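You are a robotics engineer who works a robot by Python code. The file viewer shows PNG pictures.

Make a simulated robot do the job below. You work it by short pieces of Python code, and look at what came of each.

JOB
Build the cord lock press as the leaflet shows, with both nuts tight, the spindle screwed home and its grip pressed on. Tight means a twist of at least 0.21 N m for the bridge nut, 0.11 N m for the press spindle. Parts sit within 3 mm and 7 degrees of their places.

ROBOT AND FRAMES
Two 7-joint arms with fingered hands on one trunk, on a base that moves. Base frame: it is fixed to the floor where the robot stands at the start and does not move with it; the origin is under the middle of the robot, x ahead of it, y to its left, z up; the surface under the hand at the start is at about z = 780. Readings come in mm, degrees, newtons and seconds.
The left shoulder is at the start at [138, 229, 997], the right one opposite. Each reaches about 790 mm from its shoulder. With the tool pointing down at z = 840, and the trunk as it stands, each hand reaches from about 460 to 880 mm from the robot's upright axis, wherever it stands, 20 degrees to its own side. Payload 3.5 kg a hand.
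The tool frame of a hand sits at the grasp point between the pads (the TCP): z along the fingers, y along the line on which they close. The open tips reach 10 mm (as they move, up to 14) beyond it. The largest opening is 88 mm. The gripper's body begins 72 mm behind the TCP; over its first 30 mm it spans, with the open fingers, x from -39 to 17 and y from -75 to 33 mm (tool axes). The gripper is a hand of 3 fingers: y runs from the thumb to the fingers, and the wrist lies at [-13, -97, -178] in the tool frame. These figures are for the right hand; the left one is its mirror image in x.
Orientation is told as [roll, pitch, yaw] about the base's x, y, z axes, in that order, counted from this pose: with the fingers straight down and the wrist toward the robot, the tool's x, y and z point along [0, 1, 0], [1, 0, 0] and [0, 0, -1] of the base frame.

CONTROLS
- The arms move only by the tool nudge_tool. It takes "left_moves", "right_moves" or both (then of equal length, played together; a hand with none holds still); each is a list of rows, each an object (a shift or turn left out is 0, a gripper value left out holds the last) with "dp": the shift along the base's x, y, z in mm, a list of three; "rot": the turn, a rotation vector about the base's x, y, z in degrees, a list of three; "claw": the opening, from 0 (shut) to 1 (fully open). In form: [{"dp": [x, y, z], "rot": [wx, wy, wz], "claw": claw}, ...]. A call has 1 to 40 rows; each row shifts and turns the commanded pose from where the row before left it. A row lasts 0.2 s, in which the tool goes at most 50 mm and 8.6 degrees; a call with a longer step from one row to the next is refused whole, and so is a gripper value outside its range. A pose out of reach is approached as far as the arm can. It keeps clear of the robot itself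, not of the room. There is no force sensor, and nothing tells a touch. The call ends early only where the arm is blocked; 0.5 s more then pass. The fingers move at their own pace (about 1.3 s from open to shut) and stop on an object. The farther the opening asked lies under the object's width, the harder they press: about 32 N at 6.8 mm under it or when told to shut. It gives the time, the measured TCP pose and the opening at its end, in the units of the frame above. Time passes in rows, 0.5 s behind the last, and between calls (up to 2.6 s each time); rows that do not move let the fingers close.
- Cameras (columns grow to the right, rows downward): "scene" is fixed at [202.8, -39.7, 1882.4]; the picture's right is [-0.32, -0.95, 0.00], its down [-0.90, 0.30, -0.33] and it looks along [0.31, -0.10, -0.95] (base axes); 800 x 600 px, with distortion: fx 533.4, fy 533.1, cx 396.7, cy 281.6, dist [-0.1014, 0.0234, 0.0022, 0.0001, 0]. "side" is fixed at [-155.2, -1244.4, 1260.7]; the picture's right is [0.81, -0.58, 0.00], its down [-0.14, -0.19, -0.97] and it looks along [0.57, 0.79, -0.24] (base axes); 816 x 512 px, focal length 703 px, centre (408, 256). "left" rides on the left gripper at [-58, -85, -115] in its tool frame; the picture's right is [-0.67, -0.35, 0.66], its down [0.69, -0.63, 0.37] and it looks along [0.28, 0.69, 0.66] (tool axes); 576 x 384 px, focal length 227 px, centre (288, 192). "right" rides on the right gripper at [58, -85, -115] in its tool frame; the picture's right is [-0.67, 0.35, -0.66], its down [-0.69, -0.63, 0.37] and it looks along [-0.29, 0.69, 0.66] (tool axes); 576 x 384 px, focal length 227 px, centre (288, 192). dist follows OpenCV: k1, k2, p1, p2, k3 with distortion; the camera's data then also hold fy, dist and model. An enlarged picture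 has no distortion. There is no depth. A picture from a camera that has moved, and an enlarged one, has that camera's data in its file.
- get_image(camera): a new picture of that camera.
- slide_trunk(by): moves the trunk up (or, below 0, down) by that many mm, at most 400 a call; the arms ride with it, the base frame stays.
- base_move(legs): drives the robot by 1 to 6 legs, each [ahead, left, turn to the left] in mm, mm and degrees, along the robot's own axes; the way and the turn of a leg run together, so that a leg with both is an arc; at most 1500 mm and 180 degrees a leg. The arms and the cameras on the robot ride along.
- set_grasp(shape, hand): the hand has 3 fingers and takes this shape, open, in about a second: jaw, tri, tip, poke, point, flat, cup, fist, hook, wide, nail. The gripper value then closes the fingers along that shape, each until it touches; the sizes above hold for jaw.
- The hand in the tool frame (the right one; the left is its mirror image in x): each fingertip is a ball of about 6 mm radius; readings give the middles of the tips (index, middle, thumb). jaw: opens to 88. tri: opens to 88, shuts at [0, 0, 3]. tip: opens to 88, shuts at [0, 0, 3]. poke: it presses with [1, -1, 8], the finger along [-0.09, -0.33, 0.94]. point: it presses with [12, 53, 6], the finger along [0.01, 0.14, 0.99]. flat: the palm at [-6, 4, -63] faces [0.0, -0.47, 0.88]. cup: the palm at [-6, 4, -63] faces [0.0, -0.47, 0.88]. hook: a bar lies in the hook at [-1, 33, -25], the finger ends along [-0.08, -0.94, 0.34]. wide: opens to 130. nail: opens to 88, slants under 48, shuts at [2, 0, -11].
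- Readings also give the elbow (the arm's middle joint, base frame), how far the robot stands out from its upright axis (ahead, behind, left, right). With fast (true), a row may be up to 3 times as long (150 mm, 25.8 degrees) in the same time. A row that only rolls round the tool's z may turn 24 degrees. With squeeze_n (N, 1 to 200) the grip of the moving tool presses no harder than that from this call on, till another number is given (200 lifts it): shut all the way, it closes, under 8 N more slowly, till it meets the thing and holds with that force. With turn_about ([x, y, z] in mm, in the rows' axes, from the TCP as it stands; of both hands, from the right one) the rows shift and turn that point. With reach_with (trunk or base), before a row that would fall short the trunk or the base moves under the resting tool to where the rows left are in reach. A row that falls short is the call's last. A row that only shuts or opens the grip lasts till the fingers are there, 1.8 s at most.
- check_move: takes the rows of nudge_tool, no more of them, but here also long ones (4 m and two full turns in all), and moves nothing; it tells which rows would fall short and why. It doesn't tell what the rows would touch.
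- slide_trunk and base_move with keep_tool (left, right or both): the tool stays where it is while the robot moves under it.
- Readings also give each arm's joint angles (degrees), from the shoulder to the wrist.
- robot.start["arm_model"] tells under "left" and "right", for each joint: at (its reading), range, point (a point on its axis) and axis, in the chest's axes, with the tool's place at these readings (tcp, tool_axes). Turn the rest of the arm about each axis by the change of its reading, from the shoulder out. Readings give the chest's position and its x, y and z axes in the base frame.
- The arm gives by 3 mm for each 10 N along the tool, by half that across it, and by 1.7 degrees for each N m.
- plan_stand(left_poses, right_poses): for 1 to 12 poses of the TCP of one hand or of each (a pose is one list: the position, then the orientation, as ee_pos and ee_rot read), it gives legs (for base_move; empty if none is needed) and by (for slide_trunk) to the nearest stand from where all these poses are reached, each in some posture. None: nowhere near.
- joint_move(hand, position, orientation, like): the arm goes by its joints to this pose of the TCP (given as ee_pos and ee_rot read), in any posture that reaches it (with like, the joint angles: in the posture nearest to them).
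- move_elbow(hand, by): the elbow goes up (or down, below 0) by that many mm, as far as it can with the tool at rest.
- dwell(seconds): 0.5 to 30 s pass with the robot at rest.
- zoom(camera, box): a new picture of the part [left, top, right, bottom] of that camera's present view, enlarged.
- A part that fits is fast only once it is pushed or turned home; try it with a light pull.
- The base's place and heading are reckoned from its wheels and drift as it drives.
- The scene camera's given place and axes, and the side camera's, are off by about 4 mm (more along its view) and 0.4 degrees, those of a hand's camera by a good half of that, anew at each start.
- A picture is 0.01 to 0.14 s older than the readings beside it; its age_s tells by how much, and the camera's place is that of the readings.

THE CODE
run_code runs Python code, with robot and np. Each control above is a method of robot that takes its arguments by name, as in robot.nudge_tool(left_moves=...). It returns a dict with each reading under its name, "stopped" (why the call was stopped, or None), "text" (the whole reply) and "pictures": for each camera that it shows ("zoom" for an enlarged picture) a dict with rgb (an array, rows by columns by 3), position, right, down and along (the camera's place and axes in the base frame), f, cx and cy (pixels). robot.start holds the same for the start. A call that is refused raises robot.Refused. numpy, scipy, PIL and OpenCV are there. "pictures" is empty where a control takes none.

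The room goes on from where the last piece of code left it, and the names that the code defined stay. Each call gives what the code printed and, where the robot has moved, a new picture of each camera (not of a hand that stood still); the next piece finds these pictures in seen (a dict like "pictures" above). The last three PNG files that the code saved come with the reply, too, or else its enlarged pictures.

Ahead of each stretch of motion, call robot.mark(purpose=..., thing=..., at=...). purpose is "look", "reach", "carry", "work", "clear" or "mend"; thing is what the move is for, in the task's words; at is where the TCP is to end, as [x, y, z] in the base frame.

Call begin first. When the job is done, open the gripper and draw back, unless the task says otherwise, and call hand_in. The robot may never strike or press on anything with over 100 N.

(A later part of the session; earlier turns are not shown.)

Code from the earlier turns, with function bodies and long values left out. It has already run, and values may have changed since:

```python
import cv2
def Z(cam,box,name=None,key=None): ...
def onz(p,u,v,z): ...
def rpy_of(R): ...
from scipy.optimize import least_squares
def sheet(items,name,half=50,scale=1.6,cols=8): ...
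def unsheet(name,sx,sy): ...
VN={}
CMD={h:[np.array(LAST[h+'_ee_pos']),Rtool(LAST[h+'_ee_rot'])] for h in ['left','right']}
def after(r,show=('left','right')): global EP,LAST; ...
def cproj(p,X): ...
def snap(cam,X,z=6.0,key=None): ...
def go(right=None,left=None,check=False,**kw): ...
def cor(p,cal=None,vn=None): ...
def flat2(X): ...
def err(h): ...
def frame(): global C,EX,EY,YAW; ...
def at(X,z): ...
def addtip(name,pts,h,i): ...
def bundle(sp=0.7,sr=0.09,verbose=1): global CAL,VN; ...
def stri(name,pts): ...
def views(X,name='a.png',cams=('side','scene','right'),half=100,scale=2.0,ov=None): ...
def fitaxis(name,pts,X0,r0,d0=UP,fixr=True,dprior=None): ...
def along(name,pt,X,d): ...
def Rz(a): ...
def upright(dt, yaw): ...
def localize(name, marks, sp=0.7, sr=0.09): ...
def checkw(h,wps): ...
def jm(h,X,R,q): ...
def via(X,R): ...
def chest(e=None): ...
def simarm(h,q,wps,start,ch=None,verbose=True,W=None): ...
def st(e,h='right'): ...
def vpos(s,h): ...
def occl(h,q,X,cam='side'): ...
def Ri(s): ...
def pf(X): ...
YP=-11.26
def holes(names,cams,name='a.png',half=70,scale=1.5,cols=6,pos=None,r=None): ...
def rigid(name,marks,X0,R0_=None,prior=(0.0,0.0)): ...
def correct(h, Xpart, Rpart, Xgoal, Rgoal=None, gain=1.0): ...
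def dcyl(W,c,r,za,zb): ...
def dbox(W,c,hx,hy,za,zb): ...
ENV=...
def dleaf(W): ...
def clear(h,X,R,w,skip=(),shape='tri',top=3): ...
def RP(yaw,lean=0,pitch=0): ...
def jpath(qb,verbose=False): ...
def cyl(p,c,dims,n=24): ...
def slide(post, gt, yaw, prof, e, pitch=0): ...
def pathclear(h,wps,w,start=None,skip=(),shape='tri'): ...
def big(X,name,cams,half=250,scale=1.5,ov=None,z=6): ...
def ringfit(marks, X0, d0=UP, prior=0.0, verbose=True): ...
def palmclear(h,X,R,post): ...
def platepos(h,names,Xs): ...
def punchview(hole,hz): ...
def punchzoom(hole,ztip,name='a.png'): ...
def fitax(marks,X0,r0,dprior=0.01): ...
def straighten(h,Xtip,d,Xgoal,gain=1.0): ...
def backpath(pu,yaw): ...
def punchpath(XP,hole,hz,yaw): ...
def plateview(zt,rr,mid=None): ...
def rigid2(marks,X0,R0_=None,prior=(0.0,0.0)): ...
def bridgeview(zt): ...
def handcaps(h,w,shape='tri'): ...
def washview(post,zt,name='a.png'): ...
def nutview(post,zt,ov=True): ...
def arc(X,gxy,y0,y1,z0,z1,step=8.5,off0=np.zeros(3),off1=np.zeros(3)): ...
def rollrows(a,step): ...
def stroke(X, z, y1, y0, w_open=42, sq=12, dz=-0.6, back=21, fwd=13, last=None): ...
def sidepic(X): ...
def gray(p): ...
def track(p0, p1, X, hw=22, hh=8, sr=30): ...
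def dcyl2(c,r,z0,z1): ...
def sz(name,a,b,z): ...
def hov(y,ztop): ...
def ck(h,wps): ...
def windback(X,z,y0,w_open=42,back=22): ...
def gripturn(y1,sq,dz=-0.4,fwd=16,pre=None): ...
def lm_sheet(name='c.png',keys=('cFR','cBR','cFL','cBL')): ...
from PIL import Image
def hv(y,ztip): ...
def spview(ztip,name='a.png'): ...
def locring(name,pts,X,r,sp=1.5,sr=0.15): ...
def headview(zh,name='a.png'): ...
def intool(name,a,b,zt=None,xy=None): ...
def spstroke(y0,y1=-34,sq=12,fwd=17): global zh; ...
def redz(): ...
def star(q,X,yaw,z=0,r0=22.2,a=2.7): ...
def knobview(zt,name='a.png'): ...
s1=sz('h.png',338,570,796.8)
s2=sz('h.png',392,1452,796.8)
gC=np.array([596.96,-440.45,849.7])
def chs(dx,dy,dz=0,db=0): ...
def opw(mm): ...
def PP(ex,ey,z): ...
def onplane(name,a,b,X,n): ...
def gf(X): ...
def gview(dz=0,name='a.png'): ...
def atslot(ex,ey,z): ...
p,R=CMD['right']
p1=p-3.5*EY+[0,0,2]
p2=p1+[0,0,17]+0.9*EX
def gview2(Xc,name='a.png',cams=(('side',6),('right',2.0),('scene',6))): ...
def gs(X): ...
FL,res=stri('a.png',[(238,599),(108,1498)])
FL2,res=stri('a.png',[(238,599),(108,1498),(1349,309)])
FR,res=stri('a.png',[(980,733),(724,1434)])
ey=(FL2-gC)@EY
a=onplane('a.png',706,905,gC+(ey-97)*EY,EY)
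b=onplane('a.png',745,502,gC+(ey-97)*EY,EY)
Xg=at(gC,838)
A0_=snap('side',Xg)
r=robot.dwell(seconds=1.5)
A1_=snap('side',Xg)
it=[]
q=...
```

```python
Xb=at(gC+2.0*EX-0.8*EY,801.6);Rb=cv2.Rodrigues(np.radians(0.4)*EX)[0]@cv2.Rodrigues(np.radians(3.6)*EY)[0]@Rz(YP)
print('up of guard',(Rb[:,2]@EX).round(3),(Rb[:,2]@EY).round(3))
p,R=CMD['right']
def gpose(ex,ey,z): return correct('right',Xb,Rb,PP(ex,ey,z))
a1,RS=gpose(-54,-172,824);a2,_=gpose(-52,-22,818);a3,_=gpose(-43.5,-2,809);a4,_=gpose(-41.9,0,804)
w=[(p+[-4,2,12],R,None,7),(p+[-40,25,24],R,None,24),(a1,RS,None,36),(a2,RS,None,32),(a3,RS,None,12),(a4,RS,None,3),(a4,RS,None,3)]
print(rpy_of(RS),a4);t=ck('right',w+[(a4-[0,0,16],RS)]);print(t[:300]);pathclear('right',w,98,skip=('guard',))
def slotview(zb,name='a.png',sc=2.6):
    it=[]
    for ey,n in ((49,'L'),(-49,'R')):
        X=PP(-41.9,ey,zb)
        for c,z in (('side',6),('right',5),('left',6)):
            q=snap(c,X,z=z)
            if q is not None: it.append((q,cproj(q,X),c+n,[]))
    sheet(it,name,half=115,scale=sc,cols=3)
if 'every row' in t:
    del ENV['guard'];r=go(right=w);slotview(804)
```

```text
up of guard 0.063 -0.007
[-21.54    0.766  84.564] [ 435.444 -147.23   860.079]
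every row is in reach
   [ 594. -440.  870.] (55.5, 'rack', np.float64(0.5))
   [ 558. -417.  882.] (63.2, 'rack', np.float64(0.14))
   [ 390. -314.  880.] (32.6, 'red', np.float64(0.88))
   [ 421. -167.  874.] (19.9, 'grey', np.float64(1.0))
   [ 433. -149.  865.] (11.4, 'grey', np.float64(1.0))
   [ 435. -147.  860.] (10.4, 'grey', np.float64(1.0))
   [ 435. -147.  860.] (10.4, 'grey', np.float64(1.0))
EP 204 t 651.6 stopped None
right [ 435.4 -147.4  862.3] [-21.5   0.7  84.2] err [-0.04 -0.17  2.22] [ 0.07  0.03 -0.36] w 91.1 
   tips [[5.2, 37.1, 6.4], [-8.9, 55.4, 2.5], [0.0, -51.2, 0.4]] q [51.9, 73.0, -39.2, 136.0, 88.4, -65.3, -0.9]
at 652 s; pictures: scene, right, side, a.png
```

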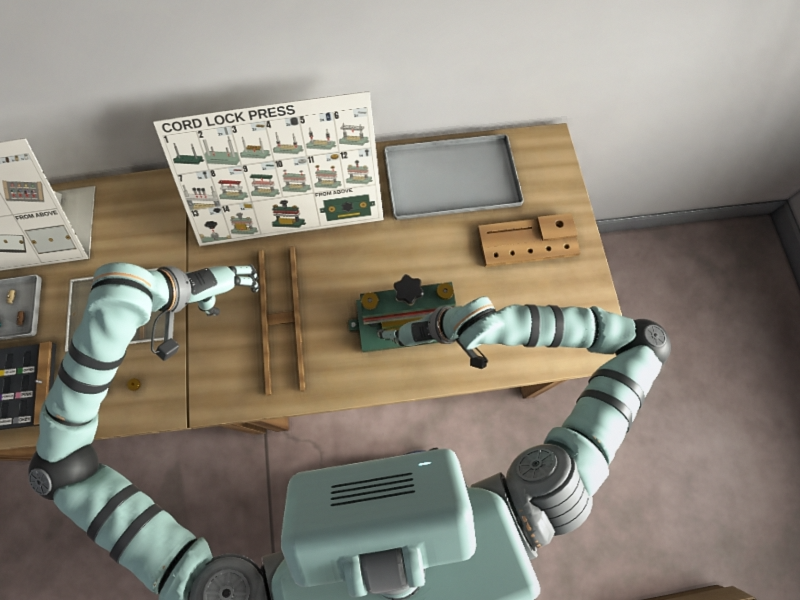

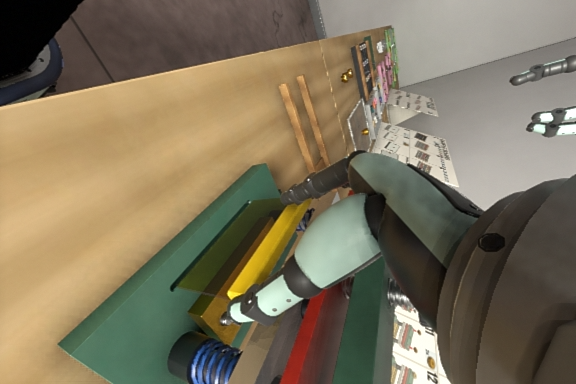

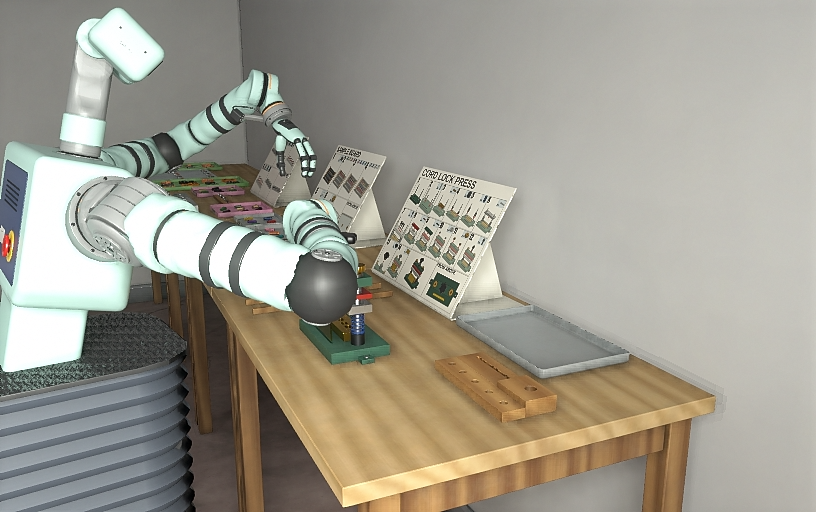

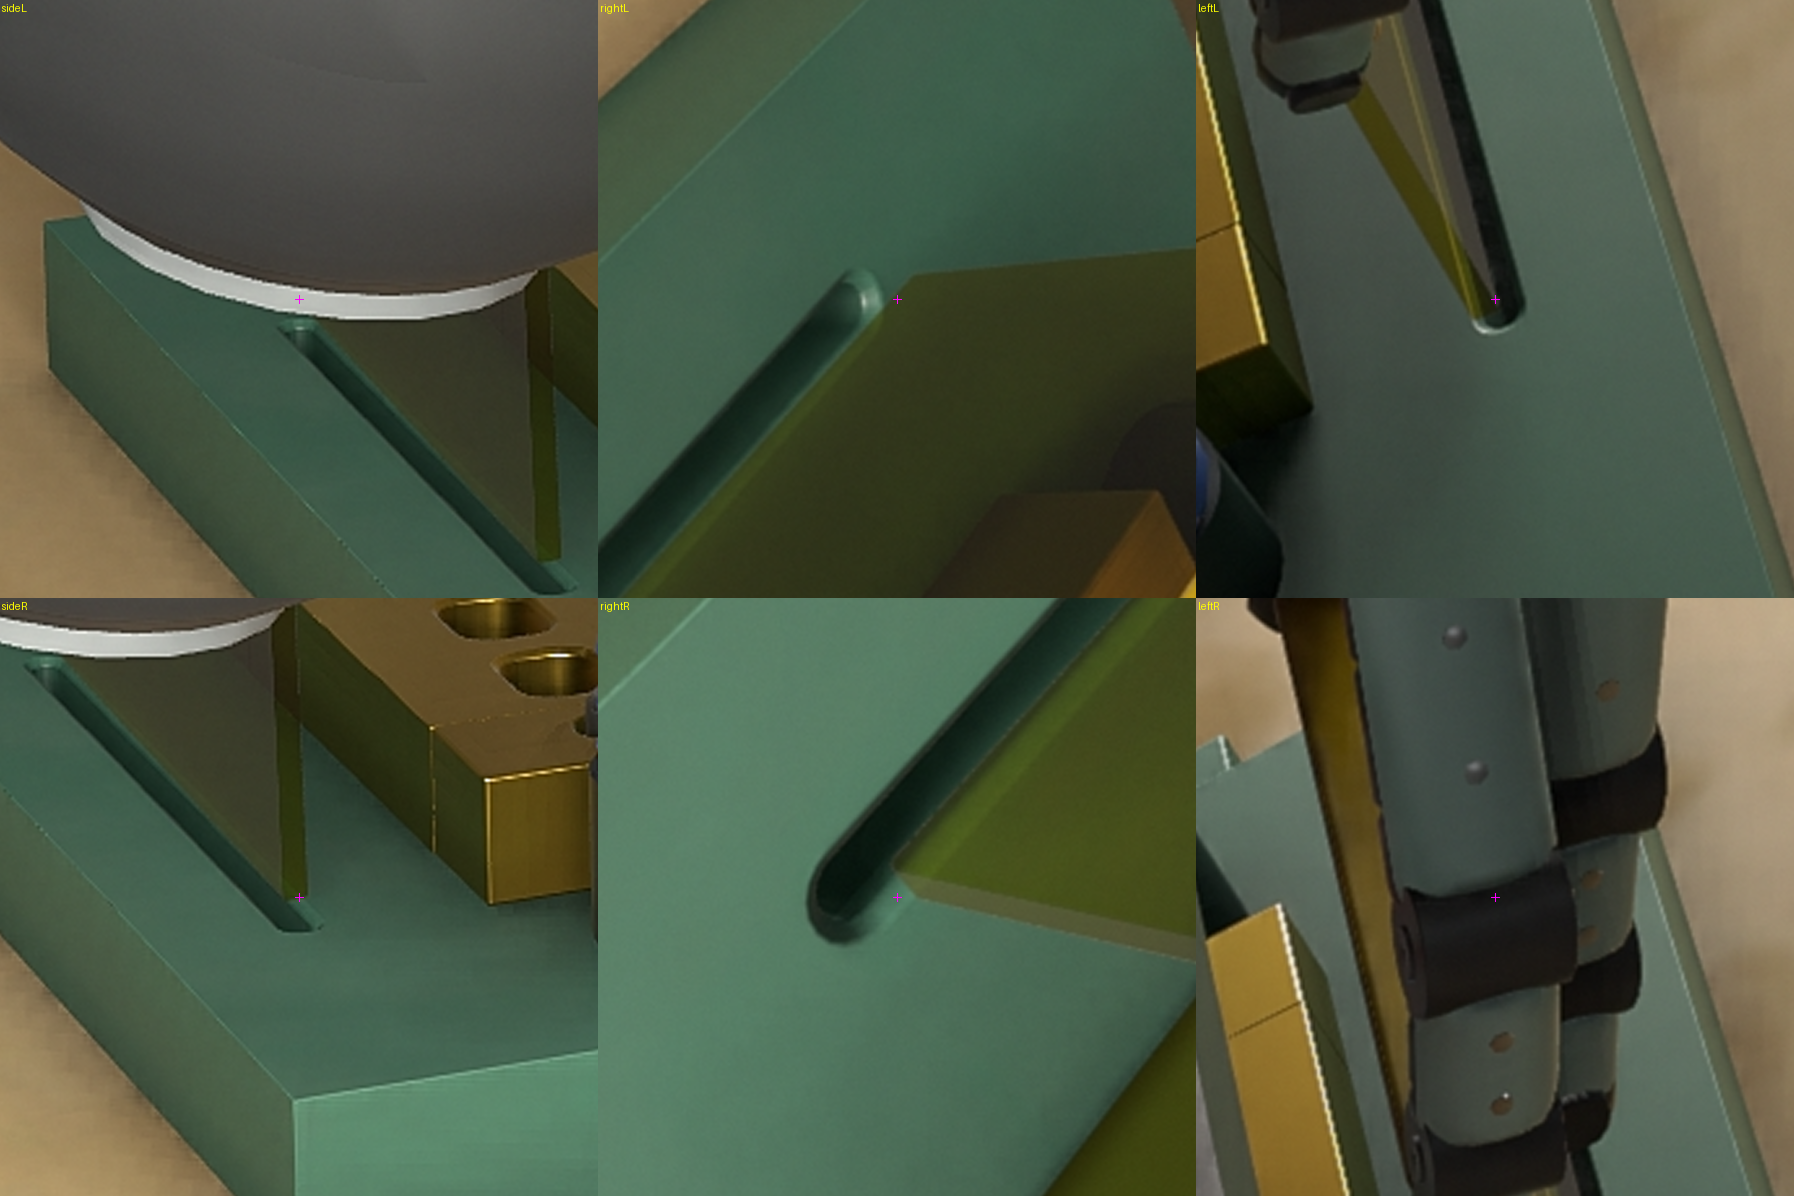

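```python
eL=PP(-41.9,48.85,800.8);eR=PP(-41.9,-48.85,800.8)
print('side slot ends',pf(sz('a.png',298,326,800.8)),pf(sz('a.png',299,925,800.8)))
for nm,pts in (('L',[(852,268),(836,280),(883,297),(872,274)]),('R',[(808,900),(822,935),(845,944),(870,932),(830,845),(905,905)])):
    print(nm,[tuple(pf(sz('a.png',a,b,800.8))[:2]) for a,b in pts])
def locslot(name,pts,sp=1.5,sr=0.15):
    o=[unsheet(name,a,b)[:3] for a,b in pts];key=(o[0][0]['cam'],o[0][0]['ep'])
    def f(x):
        out=[]
        for p,u,v in o:
            X=onz(cor(p,None,{key:x}),u,v,800.8);ex=(X-C)@EX+41.9;ey=(X-C)@EY
            out.append((np.hypot(ex,max(abs(ey)-48.85,0))-2.75)/0.12)
        return np.r_[out,x[:3]/sp,x[3:]/sr]
    s=least_squares(f,np.zeros(6));VN[key]=s.x;print('loc',key,s.x.round(2),(s.fun[:-6]*.12).round(2))
locslot('a.png',[(856,268),(836,280),(883,297),(872,274),(600,527),(808,900),(822,935),(845,944),(870,932),(830,845),(1055,600)])
locslot('a.png',[(1475,325),(1490,335),(1510,328),(1525,305),(1445,5)])
mk=[('a.png',912,275,(-1.5,49,0)),('a.png',893,865,(-1.5,-49,0)),('a.png',916,897,(1.5,-49,0)),('a.png',283,900,(-1.5,-49,0)),('a.png',308,896,(1.5,-49,0)),('a.png',1477,322,(1.5,49,0)),('a.png',1497,311,(-1.5,49,0))]
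Xq,Rq=rigid2(mk,PP(-41.9,0,804),prior=(0,0.05))
ey=(Xq-C)@EY-49
a=onplane('a.png',283,895,C+ey*EY,EY);b=onplane('a.png',273,625,C+ey*EY,EY);print('R edge',pf(a),pf(b),np.degrees(np.arctan2((b-a)@EX,(b-a)[2])))
print('corners',[tuple(pf(Xq+Rq@m)) for m in ((0,49,0),(0,-49,0))])
print('FL',stri('a.png',[(912,275),(1497,311)]),pf(stri('a.png',[(912,275),(1497,311)])[0]),'FR',pf(stri('a.png',[(893,865),(283,900)])[0]),stri('a.png',[(893,865),(283,900)])[1])
```

```text
side slot ends [-42.4  48.1 800.8] [-42.2 -49.6 800.8]
L [(np.float64(-44.7), np.float64(49.4)), (np.float64(-45.0), np.float64(47.4)), (np.float64(-40.9), np.float64(50.9)), (np.float64(-43.0), np.float64(51.0))]
R [(np.float64(-43.8), np.float64(-51.1)), (np.float64(-41.7), np.float64(-51.6)), (np.float64(-40.3), np.float64(-51.2)), (np.float64(-39.7), np.float64(-50.0)), (np.float64(-45.0), np.float64(-48.7)), (np.float64(-39.2), np.float64(-47.9))]
loc ('right', 204) [ 0.15 -0.09  0.43  0.06  0.02 -0.06] [-0.24 -0.08  0.19 -0.05  0.63 -0.12 -0.02  0.14 -0.02  0.02 -0.11]
loc ('left', 204) [-0.86  0.17 -0.4  -0.01  0.04  0.15] [ 0.04  0.14 -0.13 -0.    0.15]
part [-41.3   1.6 803.7] rot(x,y,z in press axes) [ 0.6   7.2  -0.28] res [-0.73  0.22  0.15 -0.69  0.39 -0.46  0.27 -0.11  0.23  0.27 -0.56 -0.33  0.14 -0.46]
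R edge [-43.3 -47.4 803.9] [-43.7 -47.4 836.8] -0.6210528180301728
corners [(np.float64(-41.0), np.float64(50.6), np.float64(804.2)), (np.float64(-41.5), np.float64(-47.4), np.float64(803.2))]
FL (array([448.752, -97.014, 804.688]), [0.04, 0.04]) [-42.3  51.3 804.7] FR [-43.2 -48.  803.7] [0.34, 0.34]
at 652 s; pictures: none, as the robot has not moved
```

```python
p,R=CMD['right'];Xc=PP(-41.25,1.6,804.1);dR=Rz(0.5)
p2=PP(-42.05,0,802.9)+dR@(p-Xc);R2=dR@R
r=go(right=[(p2,R2,None,1.2),(p2,R2,None,2)])
slotview(803)
```

```text
EP 205 t 652.7 stopped None
right [ 433.6 -149.6  860.3] [-21.5   0.7  84.8] err [-0.76 -0.92  1.42] [ 0.07  0.03 -0.26] w 91.1 
   tips [[4.8, 46.8, 3.5], [-8.0, 52.7, 3.1], [0.1, -54.0, -0.6]] q [51.3, 73.5, -39.0, 135.8, 88.9, -64.6, -2.4]
at 653 s; pictures: scene, side, a.png
```

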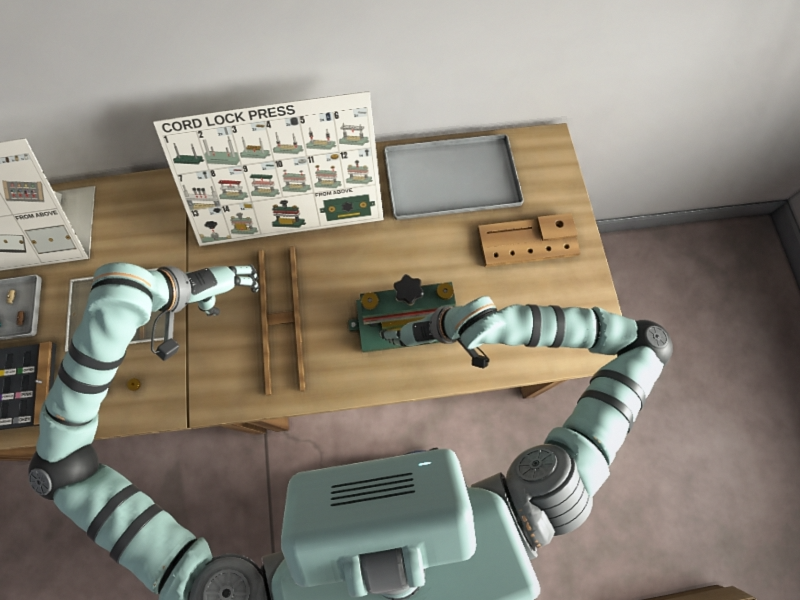

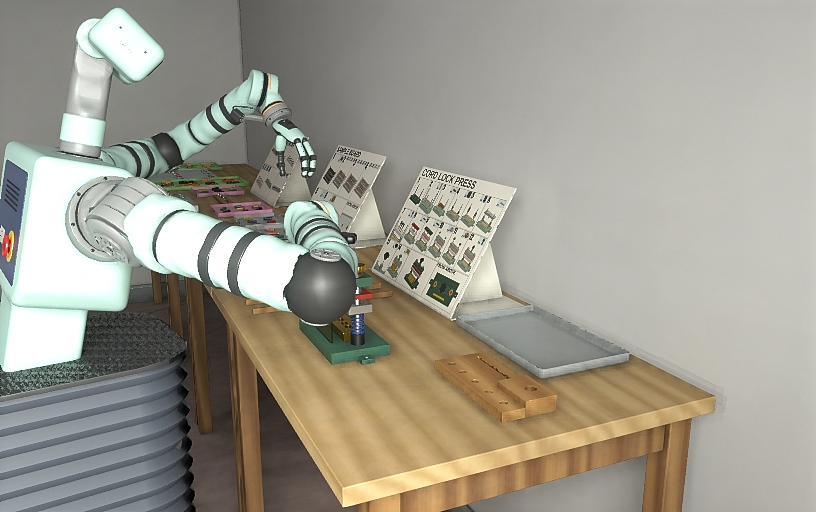

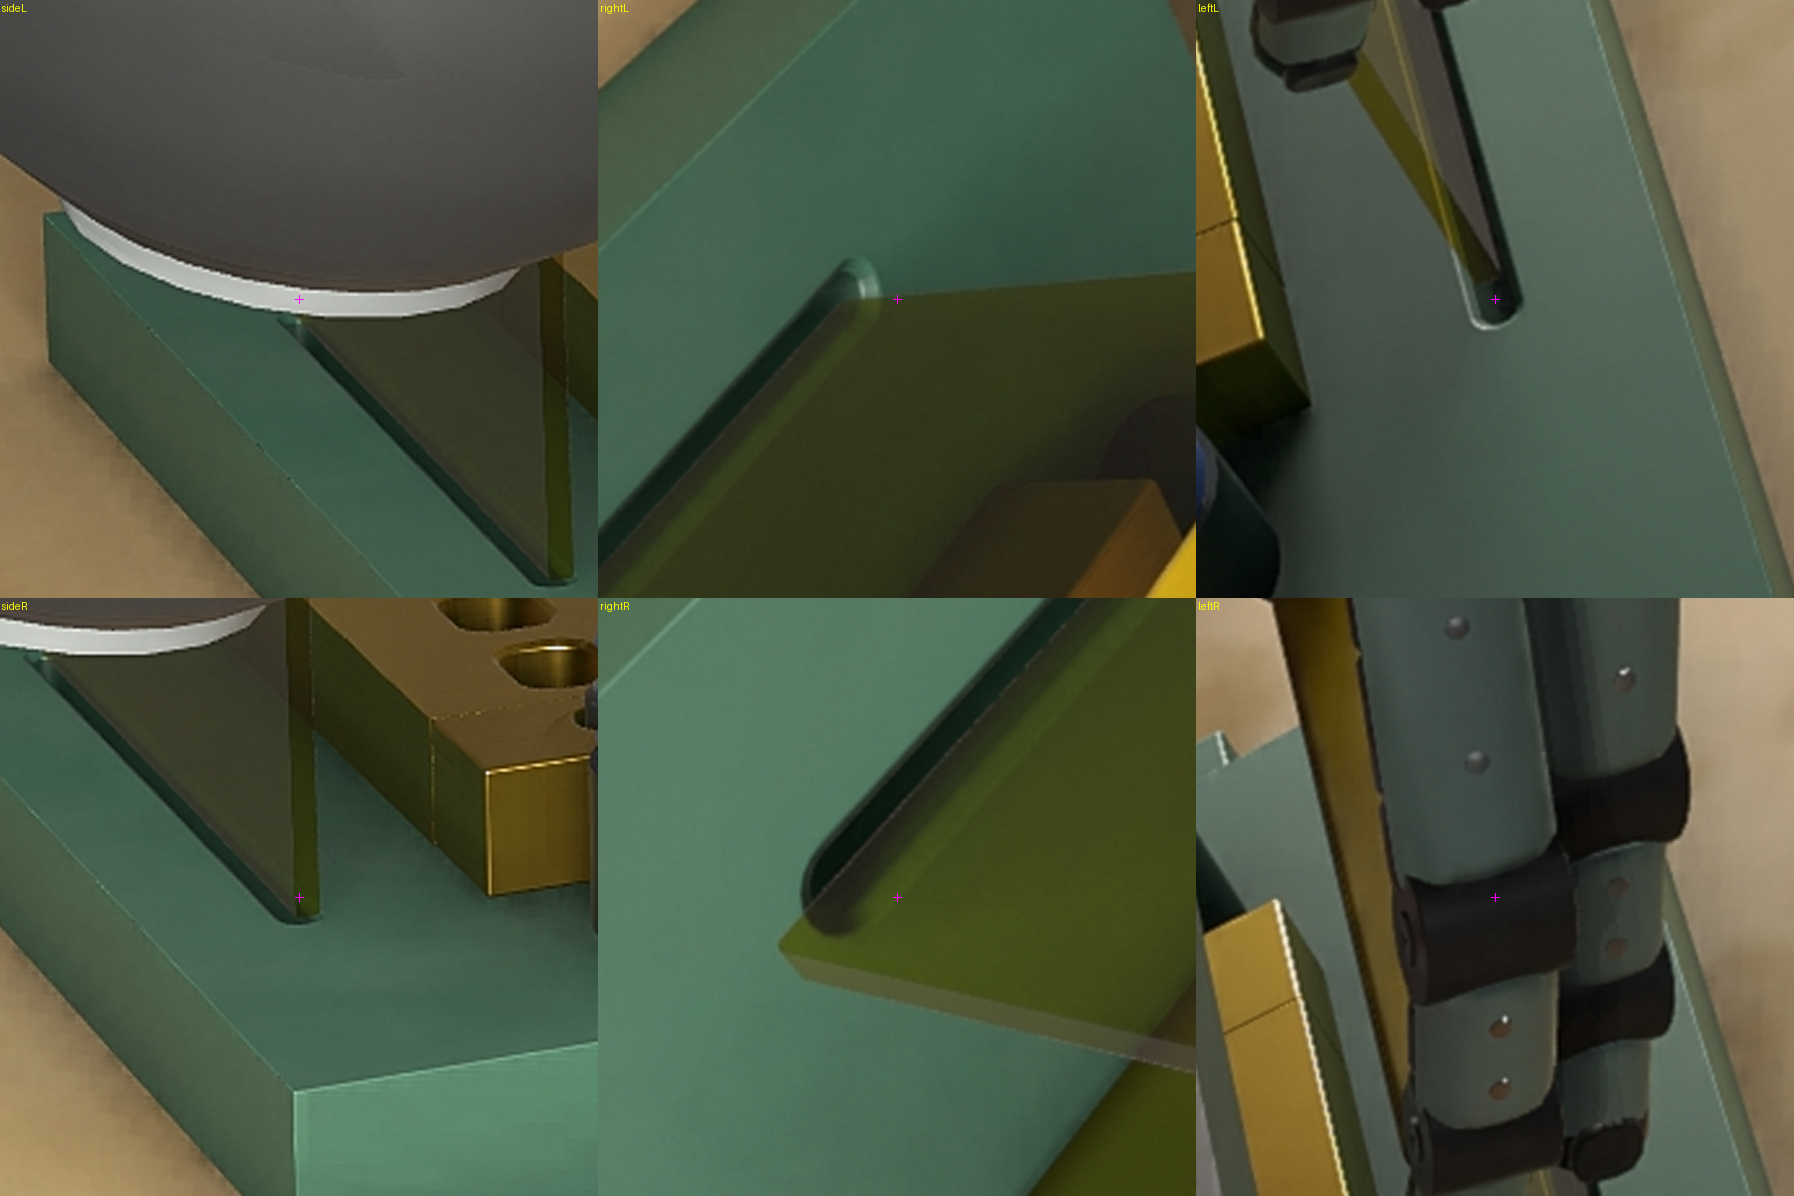

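```python
locslot('a.png',[(852,257),(832,268),(880,288),(868,263),(600,514),(803,890),(817,927),(840,936),(825,836),(1045,600)])
locslot('a.png',[(1471,320),(1487,330),(1507,323),(1522,300),(1442,10)])
A=stri('a.png',[(846,300),(1501,277)]);B=stri('a.png',[(778,945),(296,919)]);B2=stri('a.png',[(803,979),(321,915)]);print('FL',pf(A[0]),A[1],'FR',pf(B[0]),B[1],'BR',pf(B2[0]),B2[1])
for z in (802,802.5,803,803.5): print(z,'hand cam FL',pf(sz('a.png',846,300,z)),'FR',pf(sz('a.png',778,945,z)),'side FR',pf(sz('a.png',296,919,z)),'left FL',pf(sz('a.png',1501,277,z)))
```

```text
loc ('right', 205) [ 1.14 -0.21  0.97  0.13 -0.   -0.17] [-0.22  0.07  0.22 -0.09  0.52 -0.12 -0.02  0.13  0.06 -0.16]
loc ('left', 205) [-0.53  0.07 -0.29  0.    0.02  0.03] [ 0.06  0.1  -0.1   0.09  0.04]
FL [-43.3  45.9 802.5] [0.29, 0.29] FR [-43.7 -53.9 802.4] [0.24, 0.24] BR [-40.9 -54.  802.4] [0.0, 0.0]
802 hand cam FL [-42.6  46.3 802. ] FR [-43.2 -53.7 802. ] side FR [-43.7 -53.1 802. ] left FL [-43.5  45.7 802. ]
802.5 hand cam FL [-43.   45.8 802.5] FR [-43.5 -53.9 802.5] side FR [-44.1 -54.4 802.5] left FL [-43.5  46.1 802.5]
803 hand cam FL [-43.3  45.4 803. ] FR [-43.8 -54.1 803. ] side FR [-44.5 -55.6 803. ] left FL [-43.6  46.4 803. ]
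803.5 hand cam FL [-43.6  44.9 803.5] FR [-44.1 -54.2 803.5] side FR [-44.9 -56.9 803.5] left FL [-43.7  46.8 803.5]
at 653 s; pictures: none, as the robot has not moved
```

```python
p,R=CMD['right'];p2=p+4.0*EY+0.05*EX
r=go(right=[(p2,R,None,2.1),(p2,R,None,2)])
slotview(803)
```

```text
EP 206 t 653.8 stopped None
right [ 436.3 -145.6  859.7] [-21.5   0.7  84.8] err [ 1.11 -0.83  0.82] [ 0.07  0.03 -0.26] w 92.3 
   tips [[5.4, 43.8, 3.7], [-9.3, 53.3, 2.3], [0.1, -54.0, -0.6]] q [52.0, 72.6, -39.5, 135.7, 88.3, -65.3, -1.4]
at 654 s; pictures: scene, right, side, a.png
```

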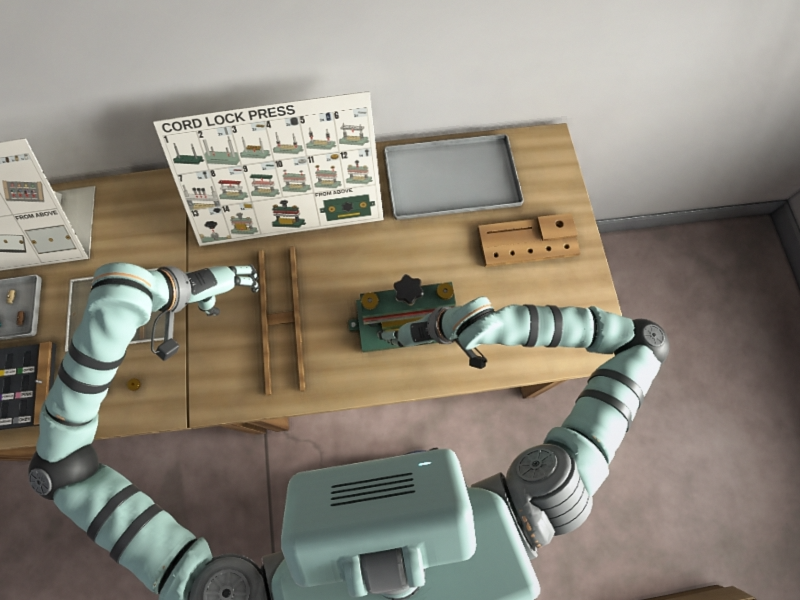

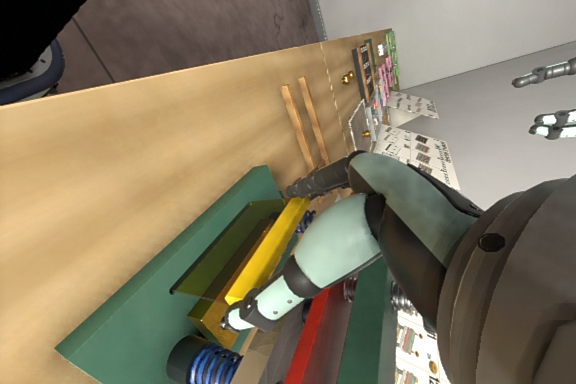

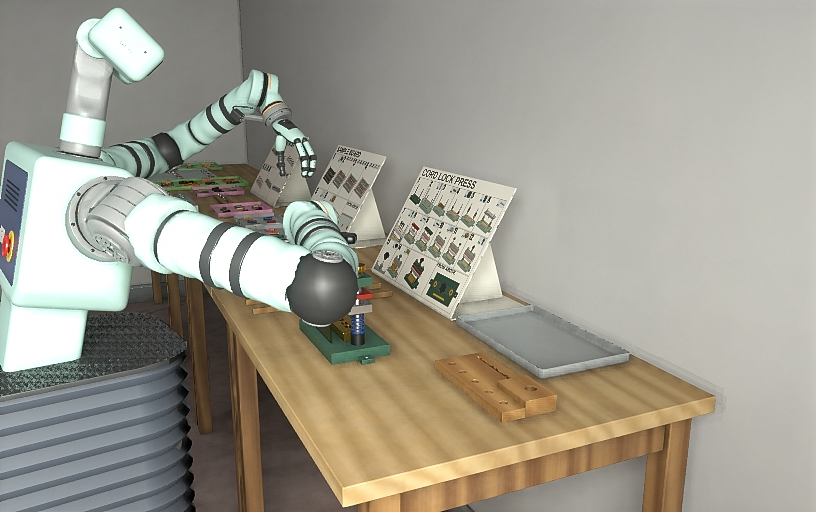

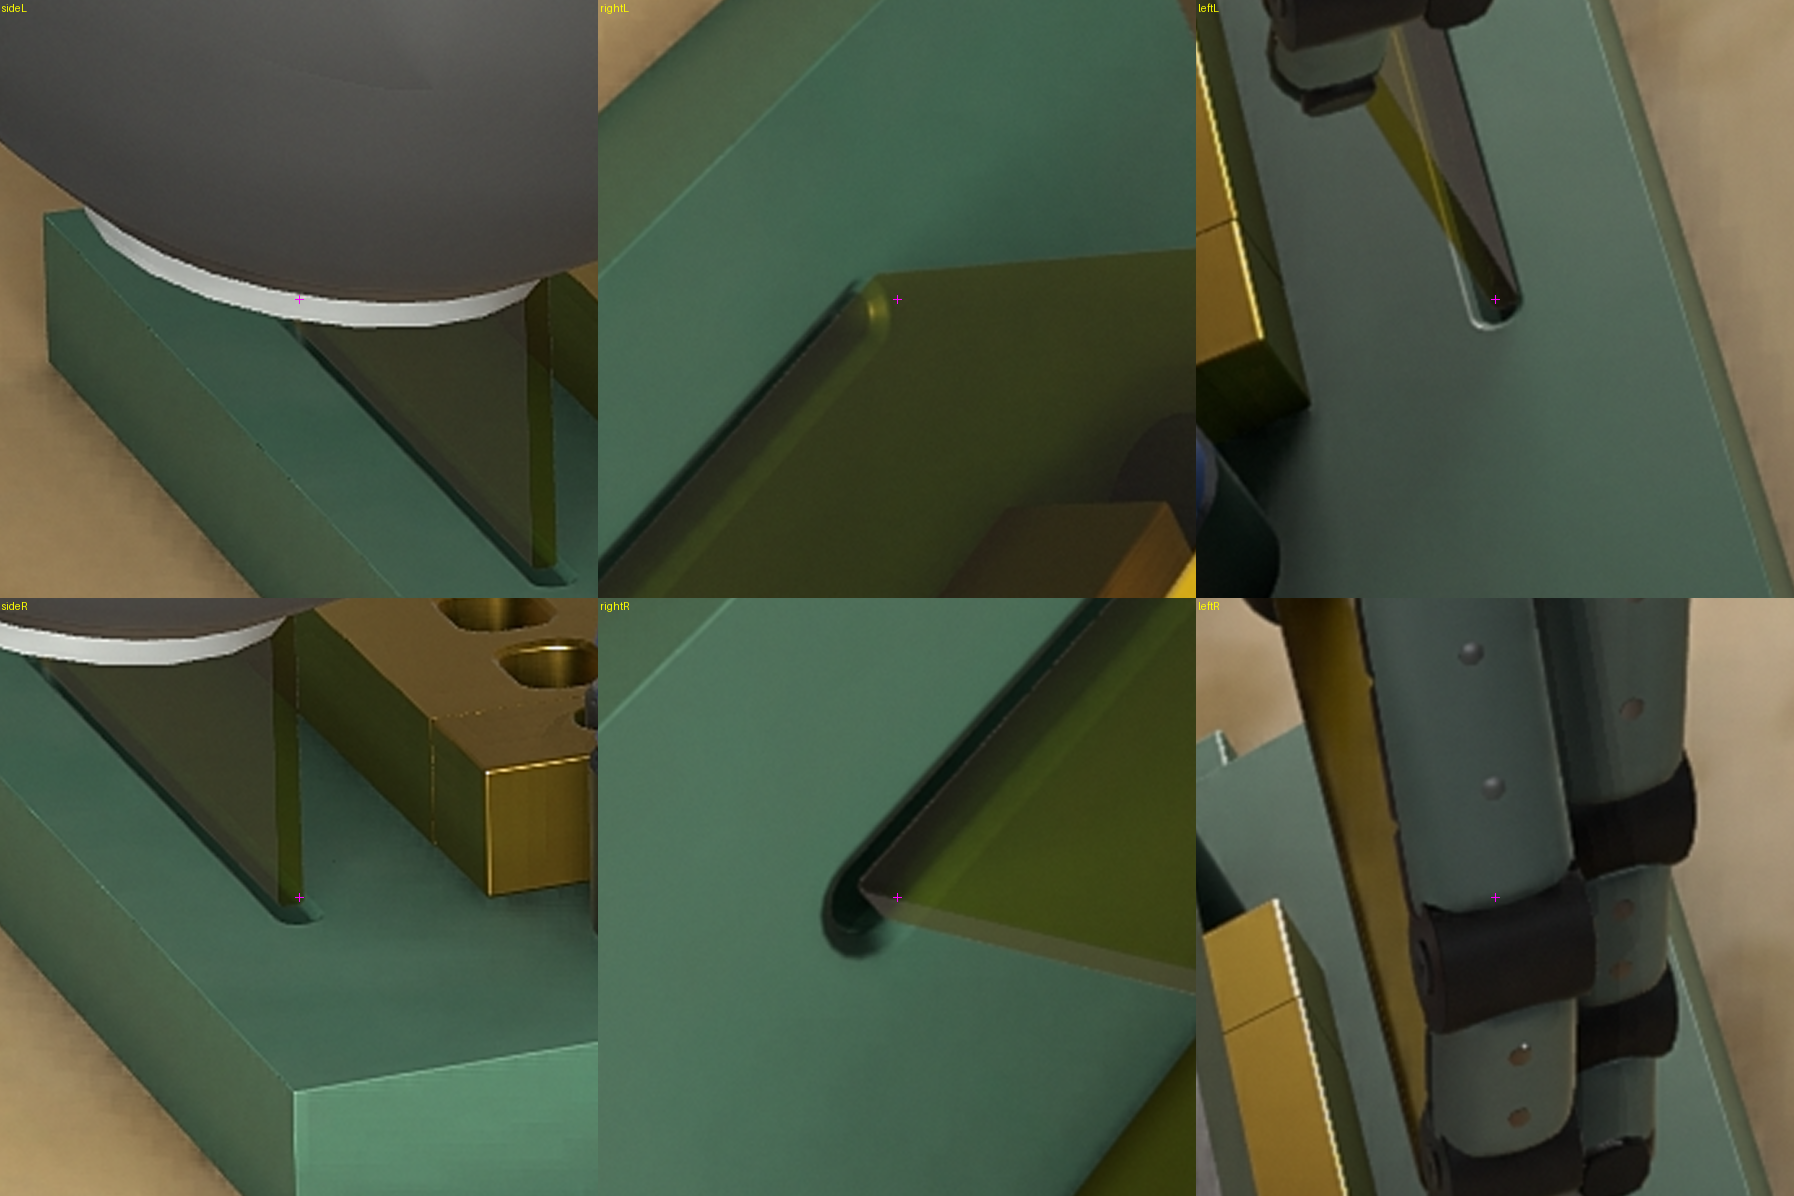

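```python
locslot('a.png',[(863,279),(843,290),(890,310),(879,285),(600,540),(822,912),(836,949),(860,958),(844,858),(1090,600)])
locslot('a.png',[(1471,320),(1487,330),(1507,323),(1522,300),(1448,30)])
A=stri('a.png',[(877,274),(1516,301)]);B=stri('a.png',[(859,884),(279,906)]);B2=stri('a.png',[(884,917),(303,903)]);print('FL',pf(A[0]),A[1],'FR',pf(B[0]),B[1],'BR',pf(B2[0]),B2[1])
for z in (802,802.5,803): print(z,'hand cam FL',pf(sz('a.png',877,274,z)),'FR',pf(sz('a.png',859,884,z)),'side FR',pf(sz('a.png',279,906,z)),'left FL',pf(sz('a.png',1516,301,z)))
```

```text
loc ('right', 206) [-0.94 -0.    1.3   0.14  0.03 -0.14] [-0.28 -0.08  0.21 -0.05  0.82 -0.07 -0.04  0.07  0.11 -0.41]
loc ('left', 206) [-0.59  0.08 -0.33  0.    0.02  0.06] [ 0.07  0.11 -0.1   0.07  0.07]
FL [-44.4  50.1 802.5] [0.01, 0.01] FR [-44.3 -49.5 802.5] [0.18, 0.18] BR [-41.6 -49.5 802.4] [0.01, 0.01]
802 hand cam FL [-44.   50.6 802. ] FR [-43.8 -49.3 802. ] side FR [-44.1 -48.4 802. ] left FL [-44.3  49.8 802. ]
802.5 hand cam FL [-44.3  50.1 802.5] FR [-44.1 -49.4 802.5] side FR [-44.6 -49.6 802.5] left FL [-44.4  50.2 802.5]
803 hand cam FL [-44.7  49.6 803. ] FR [-44.4 -49.6 803. ] side FR [-45.  -50.9 803. ] left FL [-44.4  50.6 803. ]
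at 654 s; pictures: none, as the robot has not moved
```

```python
p,R=CMD['right'];p1=p+0.85*EX-0.1*EY+[0,0,-0.4];p2=p1+[0,0,-9.2]+0.1*EX
r=go(right=[(p1,R,None,2),(p1+[0,0,-3],R,None,1.5),(p2,R,None,2.1),(p2,R,None,2)])
slotview(803)
Xt_=PP(-42,0,853);big(Xt_,'b.png',('right','left'),half=170,scale=2.4,z={'right':2,'left':4})
```

```text
EP 207 t 655.5 stopped None
right [ 436.1 -147.   850.7] [-21.5   0.7  84.8] err [-0.   -1.95  1.42] [ 0.07  0.03 -0.26] w 89.3 
   tips [[5.0, 45.1, 4.5], [-8.8, 52.8, 2.3], [-1.1, -55.0, -1.3]] q [50.8, 71.9, -40.0, 135.2, 86.7, -64.6, -2.2]
at 656 s; pictures: scene, right, side, a.png, b.png
```

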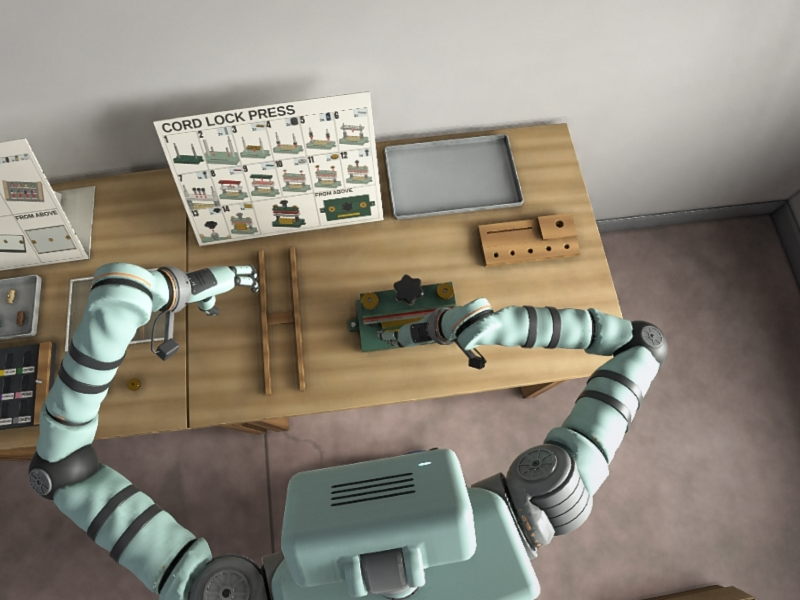

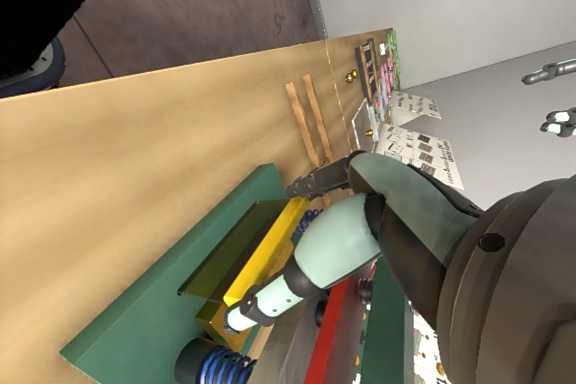

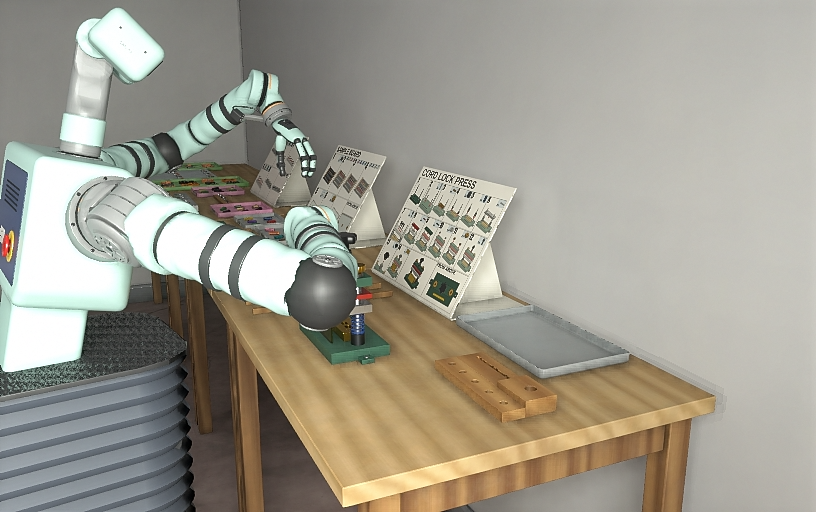

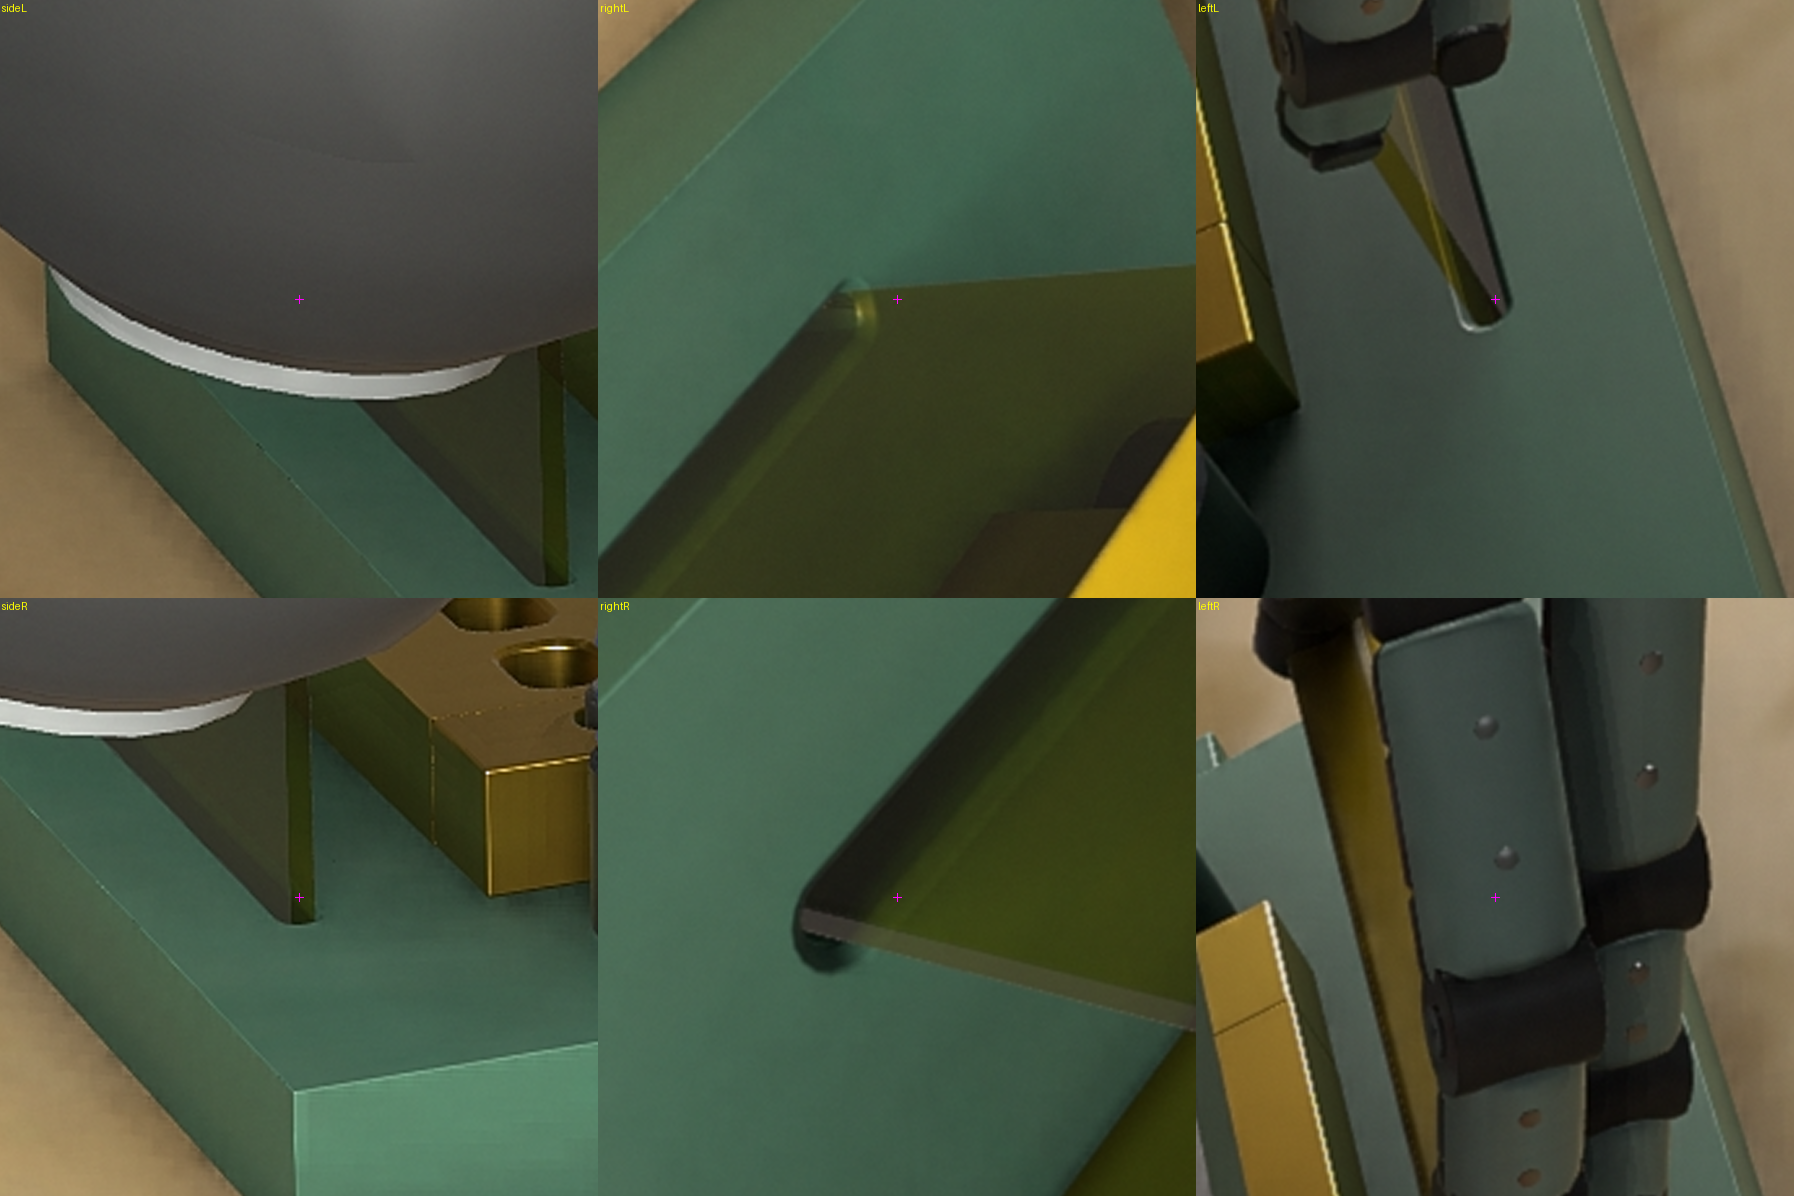

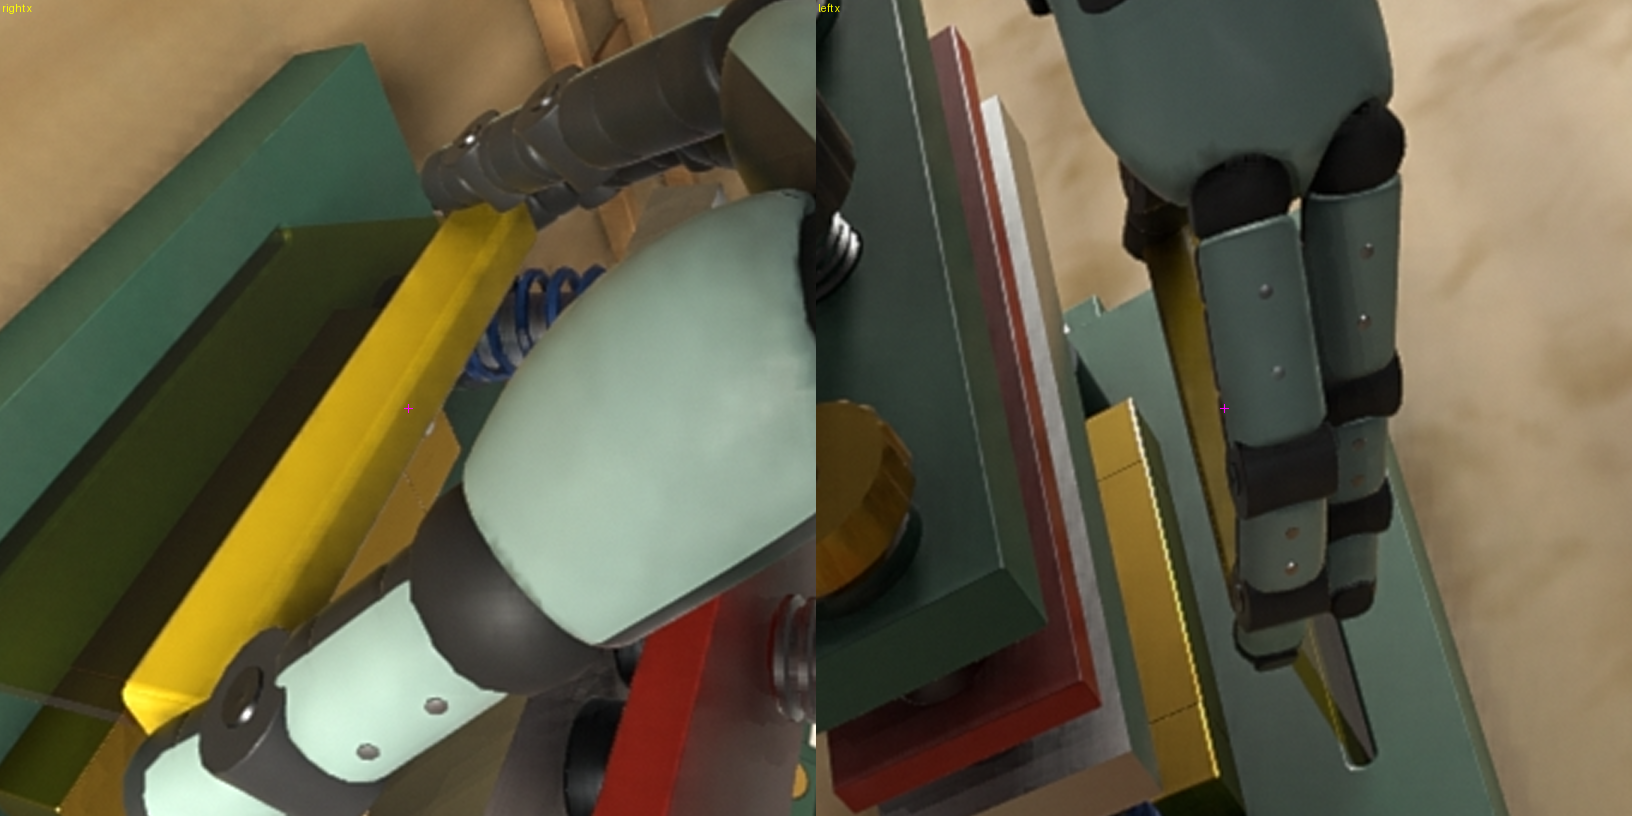

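```python
def rawbar():
    return Z('right',[190,180,330,330],None)
b0=rawbar()
p,R=CMD['right'];p2=p+[0,0,-6.5]
r=go(right=[(p2,R,None,1.7),(p2,R,None,2)])
b1=rawbar()
Image.fromarray(np.hstack([np.asarray(b0['rgb']),np.asarray(b1['rgb'])]).astype('uint8')).resize((1728,576)).save('b.png')
```

```text
EP 208 t 656.6 stopped None
right [ 434.9 -145.4  846. ] [-21.4   0.8  84.7] err [-1.2  -0.35  3.22] [-0.02  0.14 -0.37] w 89.3 
   tips [[5.2, 43.1, 4.4], [-8.8, 52.8, 2.3], [-1.3, -55.0, -0.9]] q [50.2, 71.3, -40.4, 134.9, 85.5, -64.4, -2.3]
at 657 s; pictures: scene, right, side, b.png
```

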